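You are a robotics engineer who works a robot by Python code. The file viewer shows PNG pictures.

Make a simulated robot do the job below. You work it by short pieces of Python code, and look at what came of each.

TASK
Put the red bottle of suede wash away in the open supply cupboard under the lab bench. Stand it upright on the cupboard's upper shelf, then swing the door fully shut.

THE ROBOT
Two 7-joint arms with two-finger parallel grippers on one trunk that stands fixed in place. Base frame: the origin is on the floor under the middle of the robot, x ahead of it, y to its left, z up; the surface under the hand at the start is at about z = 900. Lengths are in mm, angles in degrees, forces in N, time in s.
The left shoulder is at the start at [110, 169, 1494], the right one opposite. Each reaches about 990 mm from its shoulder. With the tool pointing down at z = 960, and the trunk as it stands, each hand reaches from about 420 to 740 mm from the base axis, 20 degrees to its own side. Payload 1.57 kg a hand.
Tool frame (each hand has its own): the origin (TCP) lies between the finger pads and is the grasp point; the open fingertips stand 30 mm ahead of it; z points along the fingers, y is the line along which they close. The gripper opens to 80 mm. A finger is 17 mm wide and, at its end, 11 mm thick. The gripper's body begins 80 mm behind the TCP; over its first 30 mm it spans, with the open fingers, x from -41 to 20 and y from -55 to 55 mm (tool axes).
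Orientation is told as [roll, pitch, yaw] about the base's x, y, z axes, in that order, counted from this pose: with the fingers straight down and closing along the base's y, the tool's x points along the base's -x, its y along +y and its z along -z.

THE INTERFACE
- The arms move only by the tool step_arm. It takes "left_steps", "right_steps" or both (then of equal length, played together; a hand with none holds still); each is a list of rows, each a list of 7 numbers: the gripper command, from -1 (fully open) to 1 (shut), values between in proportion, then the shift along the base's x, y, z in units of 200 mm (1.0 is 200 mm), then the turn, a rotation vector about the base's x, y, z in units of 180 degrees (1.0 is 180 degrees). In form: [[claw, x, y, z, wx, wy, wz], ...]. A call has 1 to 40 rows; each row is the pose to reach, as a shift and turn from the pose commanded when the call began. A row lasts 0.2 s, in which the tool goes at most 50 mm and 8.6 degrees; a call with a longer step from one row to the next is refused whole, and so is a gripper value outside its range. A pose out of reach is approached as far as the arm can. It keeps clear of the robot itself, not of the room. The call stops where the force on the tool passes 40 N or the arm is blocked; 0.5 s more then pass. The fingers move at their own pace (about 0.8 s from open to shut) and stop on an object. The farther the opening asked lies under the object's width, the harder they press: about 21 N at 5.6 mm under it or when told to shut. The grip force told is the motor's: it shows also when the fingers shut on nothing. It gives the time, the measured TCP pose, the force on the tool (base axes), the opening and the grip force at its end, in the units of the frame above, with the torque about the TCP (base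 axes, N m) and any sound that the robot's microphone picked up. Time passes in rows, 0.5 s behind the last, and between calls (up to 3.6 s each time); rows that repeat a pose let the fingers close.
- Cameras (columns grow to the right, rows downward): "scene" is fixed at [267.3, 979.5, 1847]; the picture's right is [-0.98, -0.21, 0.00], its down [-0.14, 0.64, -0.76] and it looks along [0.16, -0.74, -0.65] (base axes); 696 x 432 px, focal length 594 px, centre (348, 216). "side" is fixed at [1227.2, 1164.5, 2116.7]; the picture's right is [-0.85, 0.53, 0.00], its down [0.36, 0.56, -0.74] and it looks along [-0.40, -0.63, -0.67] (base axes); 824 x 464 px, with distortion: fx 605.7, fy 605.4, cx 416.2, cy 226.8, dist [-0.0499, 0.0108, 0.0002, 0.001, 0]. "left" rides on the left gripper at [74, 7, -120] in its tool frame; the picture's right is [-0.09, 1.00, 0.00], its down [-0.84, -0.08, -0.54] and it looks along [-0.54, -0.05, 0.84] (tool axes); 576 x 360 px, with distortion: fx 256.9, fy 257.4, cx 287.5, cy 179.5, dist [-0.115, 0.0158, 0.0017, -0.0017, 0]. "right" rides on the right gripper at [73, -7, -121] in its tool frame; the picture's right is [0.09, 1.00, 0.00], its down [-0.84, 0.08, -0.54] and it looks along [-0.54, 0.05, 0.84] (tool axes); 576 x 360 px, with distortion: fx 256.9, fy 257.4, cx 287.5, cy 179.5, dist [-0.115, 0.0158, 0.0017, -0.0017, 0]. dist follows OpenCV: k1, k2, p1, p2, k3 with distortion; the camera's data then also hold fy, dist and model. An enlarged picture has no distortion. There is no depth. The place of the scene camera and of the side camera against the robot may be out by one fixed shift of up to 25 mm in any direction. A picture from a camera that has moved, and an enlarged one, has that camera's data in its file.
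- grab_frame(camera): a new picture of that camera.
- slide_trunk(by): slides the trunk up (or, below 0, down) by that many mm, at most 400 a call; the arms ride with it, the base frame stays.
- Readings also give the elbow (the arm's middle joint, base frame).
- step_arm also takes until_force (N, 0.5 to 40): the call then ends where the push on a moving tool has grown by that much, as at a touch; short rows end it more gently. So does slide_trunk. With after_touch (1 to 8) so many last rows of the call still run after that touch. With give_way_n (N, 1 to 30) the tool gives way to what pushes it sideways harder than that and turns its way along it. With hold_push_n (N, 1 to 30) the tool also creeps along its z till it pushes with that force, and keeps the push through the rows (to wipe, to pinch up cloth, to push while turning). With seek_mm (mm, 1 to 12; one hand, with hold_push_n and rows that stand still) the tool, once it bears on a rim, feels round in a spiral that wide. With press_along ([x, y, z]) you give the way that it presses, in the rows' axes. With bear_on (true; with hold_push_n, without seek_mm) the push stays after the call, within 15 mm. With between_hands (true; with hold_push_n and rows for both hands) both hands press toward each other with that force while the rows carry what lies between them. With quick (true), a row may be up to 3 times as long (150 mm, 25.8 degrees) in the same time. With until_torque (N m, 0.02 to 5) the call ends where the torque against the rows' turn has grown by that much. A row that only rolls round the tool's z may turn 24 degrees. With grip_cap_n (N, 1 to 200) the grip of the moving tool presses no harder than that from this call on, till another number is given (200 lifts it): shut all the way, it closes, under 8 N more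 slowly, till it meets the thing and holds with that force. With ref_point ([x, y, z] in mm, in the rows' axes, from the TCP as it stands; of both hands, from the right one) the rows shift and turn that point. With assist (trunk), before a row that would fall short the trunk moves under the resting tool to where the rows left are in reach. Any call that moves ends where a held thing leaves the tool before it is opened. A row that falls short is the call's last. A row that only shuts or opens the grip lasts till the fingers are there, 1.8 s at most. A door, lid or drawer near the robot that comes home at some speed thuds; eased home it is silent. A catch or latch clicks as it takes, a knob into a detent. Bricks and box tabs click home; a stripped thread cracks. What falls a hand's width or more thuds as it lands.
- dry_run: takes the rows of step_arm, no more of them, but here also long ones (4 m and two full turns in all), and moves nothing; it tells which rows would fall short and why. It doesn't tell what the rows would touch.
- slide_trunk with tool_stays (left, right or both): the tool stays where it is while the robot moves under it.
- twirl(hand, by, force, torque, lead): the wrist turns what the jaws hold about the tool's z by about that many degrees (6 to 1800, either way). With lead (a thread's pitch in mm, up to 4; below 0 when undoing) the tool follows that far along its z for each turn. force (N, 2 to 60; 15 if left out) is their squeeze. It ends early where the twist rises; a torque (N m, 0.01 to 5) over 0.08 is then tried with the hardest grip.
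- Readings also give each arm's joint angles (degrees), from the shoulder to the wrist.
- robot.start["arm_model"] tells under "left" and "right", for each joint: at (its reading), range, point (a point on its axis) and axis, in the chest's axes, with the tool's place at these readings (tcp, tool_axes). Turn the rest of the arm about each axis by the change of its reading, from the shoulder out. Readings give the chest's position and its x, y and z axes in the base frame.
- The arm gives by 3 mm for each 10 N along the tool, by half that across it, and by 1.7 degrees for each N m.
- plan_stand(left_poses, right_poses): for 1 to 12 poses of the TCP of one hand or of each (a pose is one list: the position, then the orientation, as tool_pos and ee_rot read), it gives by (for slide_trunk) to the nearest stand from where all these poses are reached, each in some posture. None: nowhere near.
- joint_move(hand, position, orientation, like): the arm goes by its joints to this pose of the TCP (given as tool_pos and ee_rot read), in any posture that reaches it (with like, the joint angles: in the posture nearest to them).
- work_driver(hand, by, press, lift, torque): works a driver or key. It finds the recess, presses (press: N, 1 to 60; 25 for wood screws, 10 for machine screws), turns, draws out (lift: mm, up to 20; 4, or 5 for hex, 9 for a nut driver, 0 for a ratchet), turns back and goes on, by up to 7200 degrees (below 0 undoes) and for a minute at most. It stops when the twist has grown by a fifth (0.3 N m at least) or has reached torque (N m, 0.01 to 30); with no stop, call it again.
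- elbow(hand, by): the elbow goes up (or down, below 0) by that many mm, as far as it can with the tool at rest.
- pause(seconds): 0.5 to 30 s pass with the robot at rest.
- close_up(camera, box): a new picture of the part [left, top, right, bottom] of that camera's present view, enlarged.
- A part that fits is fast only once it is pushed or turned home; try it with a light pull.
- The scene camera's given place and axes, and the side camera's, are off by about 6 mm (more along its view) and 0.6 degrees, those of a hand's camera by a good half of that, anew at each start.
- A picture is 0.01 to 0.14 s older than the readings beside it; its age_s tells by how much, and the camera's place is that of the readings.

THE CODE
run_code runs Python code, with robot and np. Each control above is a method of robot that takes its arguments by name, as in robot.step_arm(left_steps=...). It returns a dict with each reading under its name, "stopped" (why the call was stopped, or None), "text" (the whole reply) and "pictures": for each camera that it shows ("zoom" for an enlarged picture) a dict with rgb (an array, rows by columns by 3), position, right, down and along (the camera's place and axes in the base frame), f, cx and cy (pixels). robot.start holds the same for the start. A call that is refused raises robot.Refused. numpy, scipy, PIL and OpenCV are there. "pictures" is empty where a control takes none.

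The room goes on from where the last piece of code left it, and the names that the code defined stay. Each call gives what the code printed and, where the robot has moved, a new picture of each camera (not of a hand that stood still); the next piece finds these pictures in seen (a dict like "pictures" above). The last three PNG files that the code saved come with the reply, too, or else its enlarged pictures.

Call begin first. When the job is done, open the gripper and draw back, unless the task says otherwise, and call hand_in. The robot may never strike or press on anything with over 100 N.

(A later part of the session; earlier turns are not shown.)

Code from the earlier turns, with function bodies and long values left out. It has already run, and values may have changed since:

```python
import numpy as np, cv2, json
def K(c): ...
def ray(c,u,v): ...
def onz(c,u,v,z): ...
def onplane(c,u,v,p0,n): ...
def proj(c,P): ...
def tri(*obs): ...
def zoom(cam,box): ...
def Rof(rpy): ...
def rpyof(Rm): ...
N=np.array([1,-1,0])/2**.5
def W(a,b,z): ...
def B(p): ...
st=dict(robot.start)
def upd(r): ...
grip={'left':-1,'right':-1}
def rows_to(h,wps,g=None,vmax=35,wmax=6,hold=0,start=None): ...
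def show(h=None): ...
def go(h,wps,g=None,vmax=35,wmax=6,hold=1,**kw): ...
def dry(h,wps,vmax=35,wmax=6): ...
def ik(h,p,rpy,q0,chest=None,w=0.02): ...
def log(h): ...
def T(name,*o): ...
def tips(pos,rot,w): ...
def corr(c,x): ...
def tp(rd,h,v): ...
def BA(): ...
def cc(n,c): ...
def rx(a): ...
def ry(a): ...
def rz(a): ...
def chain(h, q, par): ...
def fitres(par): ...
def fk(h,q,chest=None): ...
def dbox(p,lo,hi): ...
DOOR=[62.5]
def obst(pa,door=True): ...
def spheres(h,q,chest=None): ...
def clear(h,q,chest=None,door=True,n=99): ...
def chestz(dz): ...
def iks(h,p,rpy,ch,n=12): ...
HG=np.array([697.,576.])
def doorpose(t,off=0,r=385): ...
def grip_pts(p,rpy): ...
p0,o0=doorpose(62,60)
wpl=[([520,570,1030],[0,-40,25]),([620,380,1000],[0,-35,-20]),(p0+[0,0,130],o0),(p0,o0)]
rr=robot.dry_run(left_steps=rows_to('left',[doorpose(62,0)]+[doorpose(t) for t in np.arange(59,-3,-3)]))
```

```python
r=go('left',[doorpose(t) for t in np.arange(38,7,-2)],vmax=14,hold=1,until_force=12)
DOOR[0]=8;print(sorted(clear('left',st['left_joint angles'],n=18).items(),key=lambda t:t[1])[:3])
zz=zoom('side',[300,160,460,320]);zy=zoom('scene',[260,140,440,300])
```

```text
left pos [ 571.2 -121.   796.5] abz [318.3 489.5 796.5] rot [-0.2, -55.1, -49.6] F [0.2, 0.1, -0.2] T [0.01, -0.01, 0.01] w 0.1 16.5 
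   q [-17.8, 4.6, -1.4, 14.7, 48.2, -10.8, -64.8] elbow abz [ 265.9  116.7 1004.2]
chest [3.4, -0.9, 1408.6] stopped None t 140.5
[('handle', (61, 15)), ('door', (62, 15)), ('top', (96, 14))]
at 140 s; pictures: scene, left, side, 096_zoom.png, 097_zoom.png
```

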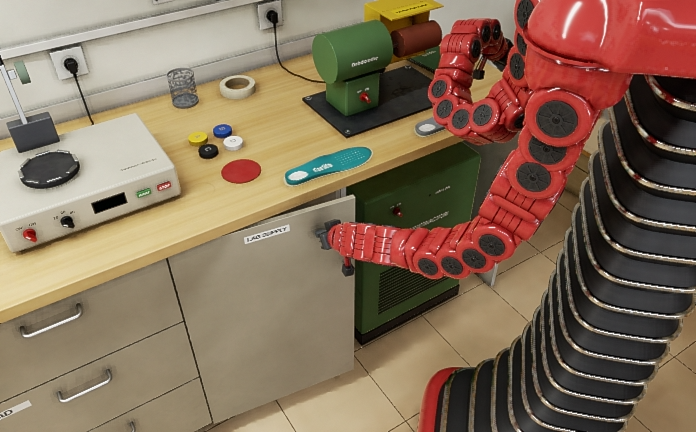

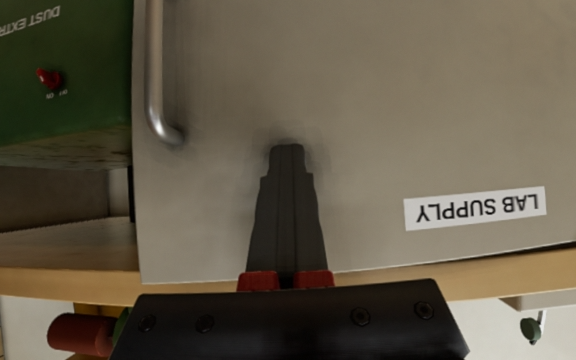

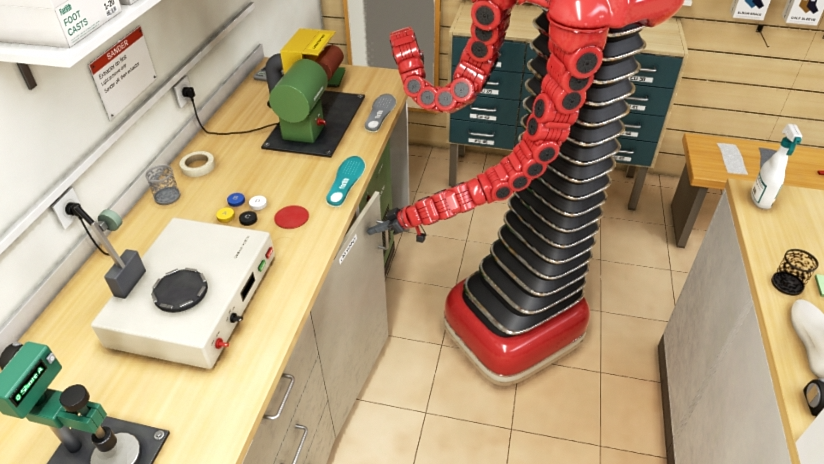

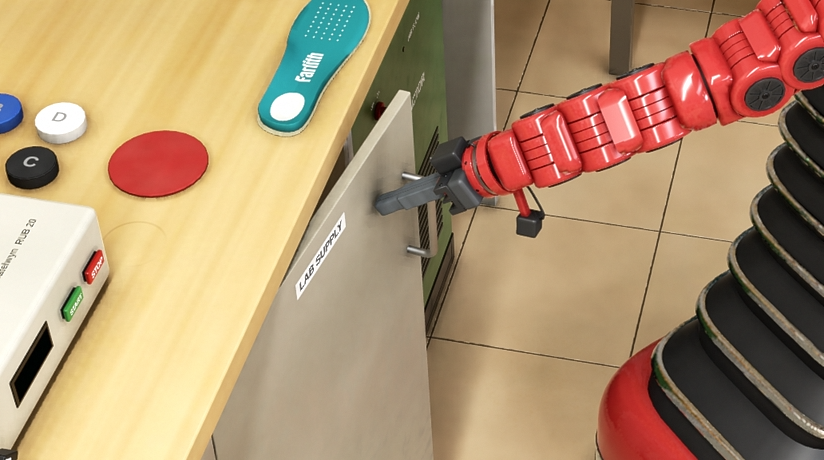

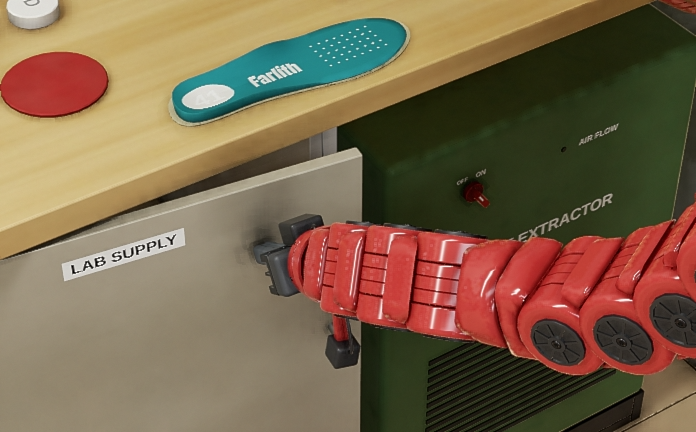

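```python
pe,oe=doorpose(-3)
r=go('left',[doorpose(5),doorpose(2),(pe,oe)],vmax=2.4,hold=0,until_force=7)
print(r['text'])
upd(robot.pause(seconds=1));show('left');print('tip',B(tp(st,'left',[0,0,30])))
zz=zoom('side',[300,160,460,320]);zy=zoom('scene',[260,140,440,300])
```

```text
left pos [ 609.2 -160.5  789.7] abz [317.3 544.3 789.7] rot [0.1, -57.8, -48.2] F [-1.6, 3.9, -0.1] T [0.03, 0.02, 0.0] w 0.1 16.6 
   q [-13.5, 9.4, -5.3, 7.5, 69.4, -6.8, -92.9] elbow abz [ 274.7  173.7 1027.2]
chest [3.4, -0.8, 1408.6] stopped stopped in row 27 (left hand): the force on the tool changed by as much as was asked; the commanded pose now lies on the row's line, as far along as the tool got t 146.4
t: 146.4
left_tool_pos: [609.2, -160.5, 789.7]
left_ee_rot: [0.1, -57.8, -48.2]
left_wrist_force: [-1.6, 3.9, -0.1]
left_torque: [0.03, 0.02, 0.0]
left_gripper_width: 0.1
left_finger_force: 16.6
left_joint angles: [-13.5, 9.4, -5.3, 7.5, 69.4, -6.8, -92.9]
left_elbow: [317.1, 71.4, 1027.2]
right_tool_pos: [141.5, -597.0, 1072.1]
right_ee_rot: [0.4, -45.0, -130.2]
right_wrist_force: [-0.1, 0.3, 0.5]
right_torque: [0.01, 0.0, 0.0]
right_gripper_width: 79.8
right_finger_force: 0.1
right_joint angles: [59.1, 5.4, -18.4, 33.8, -80.7, -32.3, 21.1]
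right_elbow: [292.9, -302.7, 1140.3]
left joints allow a turn about the tool's z of: [80.0, -350.0]
trunk travel left (down, up): [-809.0, 81.0]
chest position: [3.4, -0.8, 1408.6]
chest axes: [[1.0, -0.0002, -0.0018], [0.0002, 1.0, 0.0008], [0.0018, -0.0008, 1.0]]
heard: click
stopped in row 27 (left hand): the force on the tool changed by as much as was asked; the commanded pose now lies on the row's line, as far along as the tool got
t: 146.4
left_tool_pos: [609.2, -160.5, 789.7]
left_ee_rot: [0.1, -57.8, -48.2]
left_wrist_force: [-1.6, 3.9, -0.1]
left_torque: [0.03, 0.02, 0.0]
left_gripper_width: 0.1
left_finger_force: 16.6
left_joint angles: [-13.5, 9.4, -5.3, 7.5, 69.4, -6.8, -92.9]
left_elbow: [317.1, 71.4, 1027.2]
right_tool_pos: [141.5, -597.0, 1072.1]
right_ee_rot: [0.4, -45.0, -130.2]
right_wrist_force: [-0.1, 0.3, 0.5]
right_torque: [0.01, 0.0, 0.0]
right_gripper_width: 79.8
right_finger_force: 0.1
right_joint angles: [59.1, 5.4, -18.4, 33.8, -80.7, -32.3, 21.1]
right_elbow: [292.9, -302.7, 1140.3]
left joints allow a turn about the tool's z of: [80.0, -350.0]
trunk travel left (down, up): [-809.0, 81.0]
chest position: [3.4, -0.8, 1408.6]
chest axes: [[1.0, -0.0002, -0.0018], [0.0002, 1.0, 0.0008], [0.0018, -0.0008, 1.0]]
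heard: click
stopped in row 27 (left hand): the force on the tool changed by as much as was asked; the commanded pose now lies on the row's line, as far along as the tool got
left pos [ 608.1 -161.   791.8] abz [316.1 543.8 791.8] rot [0.2, -57.6, -48.2] F [-2.6, 3.6, -1.4] T [0.03, 0.07, 0.01] w 0.1 16.5 
   q [-13.9, 9.3, -5.2, 7.7, 67.4, -6.8, -90.7] elbow abz [ 275.   174.3 1024.7]
chest [3.5, -0.6, 1408.6] stopped None t 147.4
tip [314.8 569.1 775.7]
at 147 s; pictures: scene, left, side, 101_zoom.png, 102_zoom.png
```

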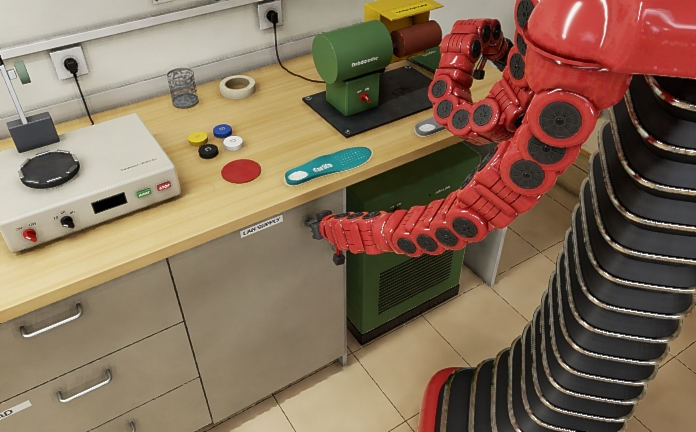

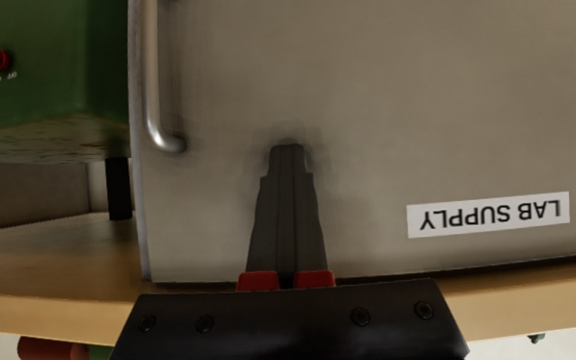

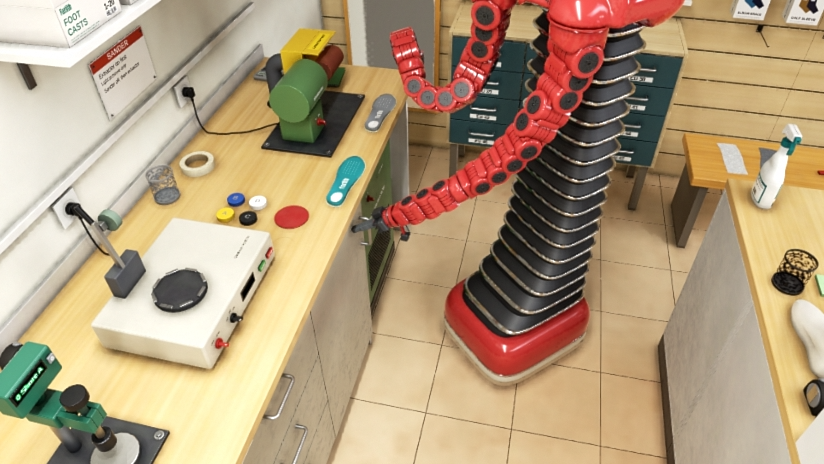

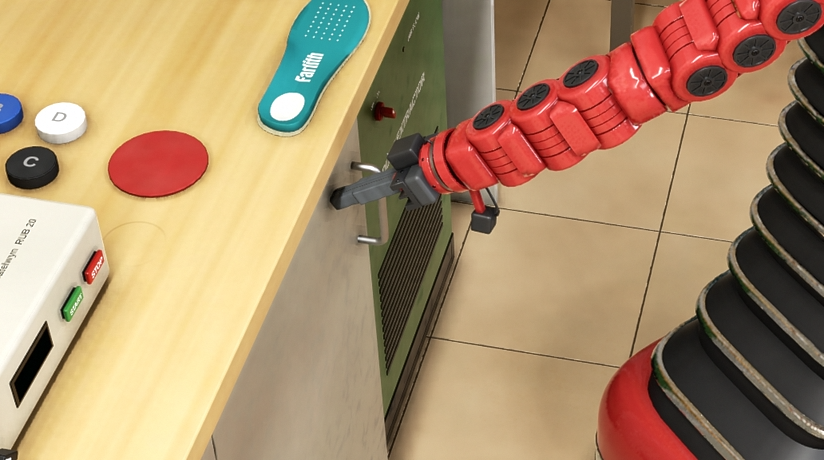

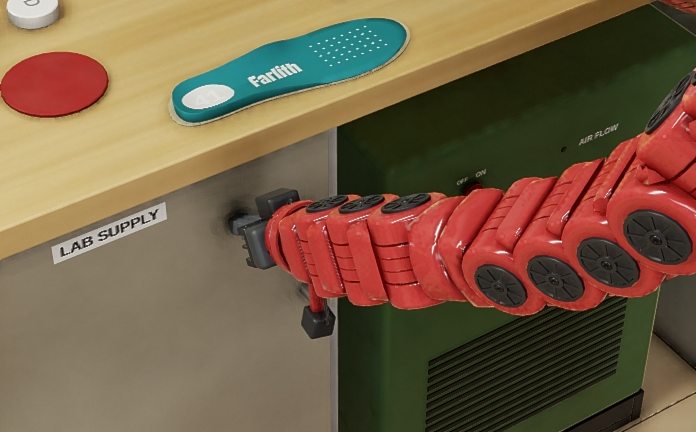

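```python
p=np.array(st['left_tool_pos'])
r=go('left',[(p-N*60+[0,0,15],None),(W(370,400,860),[0,-50,-45])],vmax=15,hold=1)
r=upd(robot.step_arm(left_steps=[[-1,0,0,0,0,0,0]]*5));grip['left']=-1
r=upd(robot.pause(seconds=3));show();print('heard' in r['text'])
zz=zoom('side',[270,160,430,450]);zy=zoom('scene',[150,170,400,432])
```

```text
left pos [542.5 -23.6 859.5] abz [366.9 400.3 859.5] rot [-0.3, -49.9, -44.9] F [0.2, 1.4, -0.4] T [-0.02, 0.0, -0.02] w 0.1 16.9 
   q [-8.0, -1.0, 0.0, 25.4, 32.6, -19.9, -43.7] elbow abz [ 264.5   45.6 1013.7]
chest [3.1, -0.5, 1408.6] stopped None t 150.6
left pos [542.8 -23.8 859.7] abz [367.  400.6 859.7] rot [-0.1, -50.0, -45.1] F [0.3, 0.7, -0.3] T [0.0, 0.0, 0.02] w 79.9 0.1 
   q [-8.1, -1.0, 0.1, 25.4, 32.5, -19.8, -43.7] elbow abz [ 264.3   41.4 1015.1]
right pos [ 140.4 -597.7 1071.6] abz [-323.4  521.9 1071.6] rot [0.4, -45.0, -130.2] F [-0.4, -1.2, -0.4] T [0.01, 0.0, 0.02] w 79.8 0.1 
   q [59.2, 5.4, -18.4, 33.8, -80.6, -32.3, 21.0] elbow abz [ -11.   421.6 1140.5]
chest [3.2, -0.6, 1408.6] stopped None t 155.7
False
at 156 s; pictures: scene, left, side, 107_zoom.png, 108_zoom.png
```

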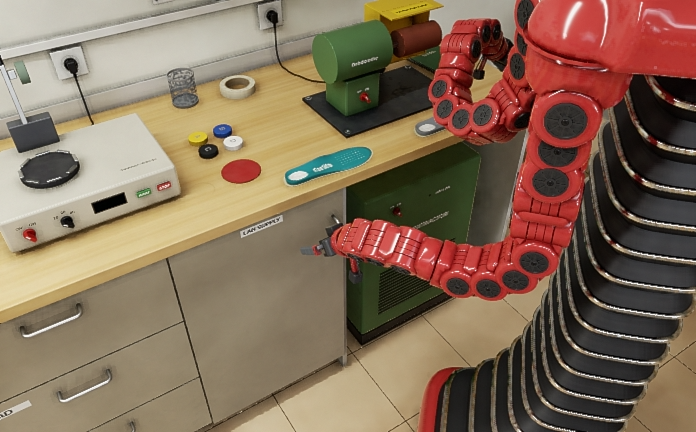

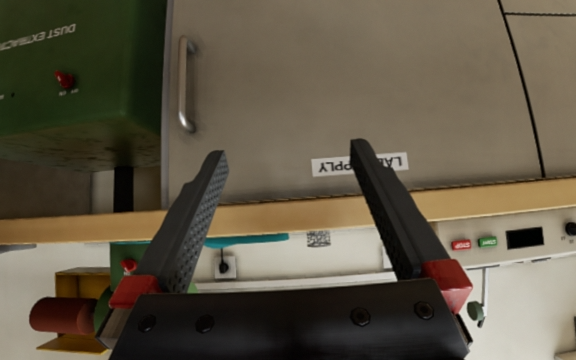

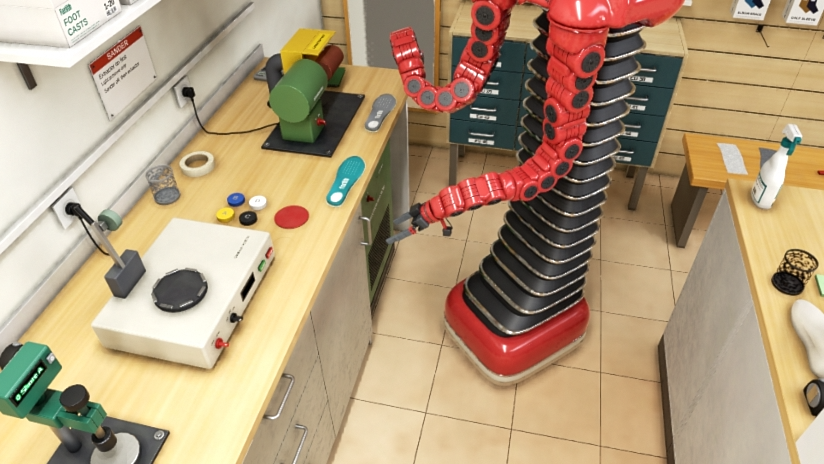

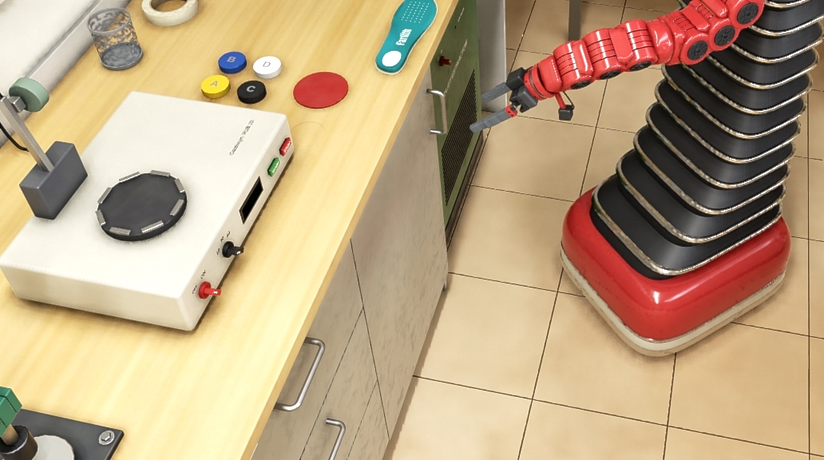

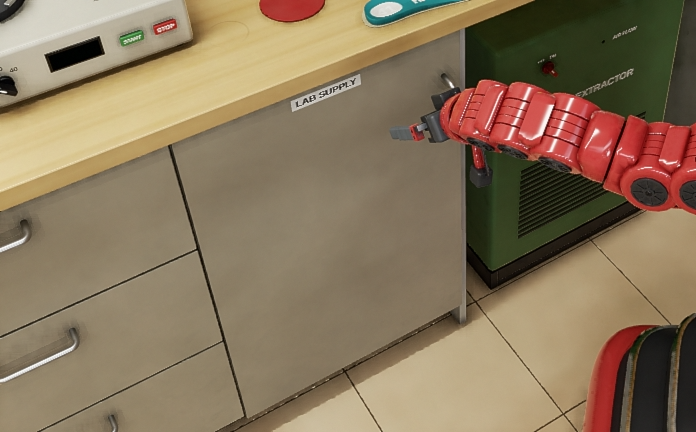

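Request:
hand_in()

```text
Handed in.
```

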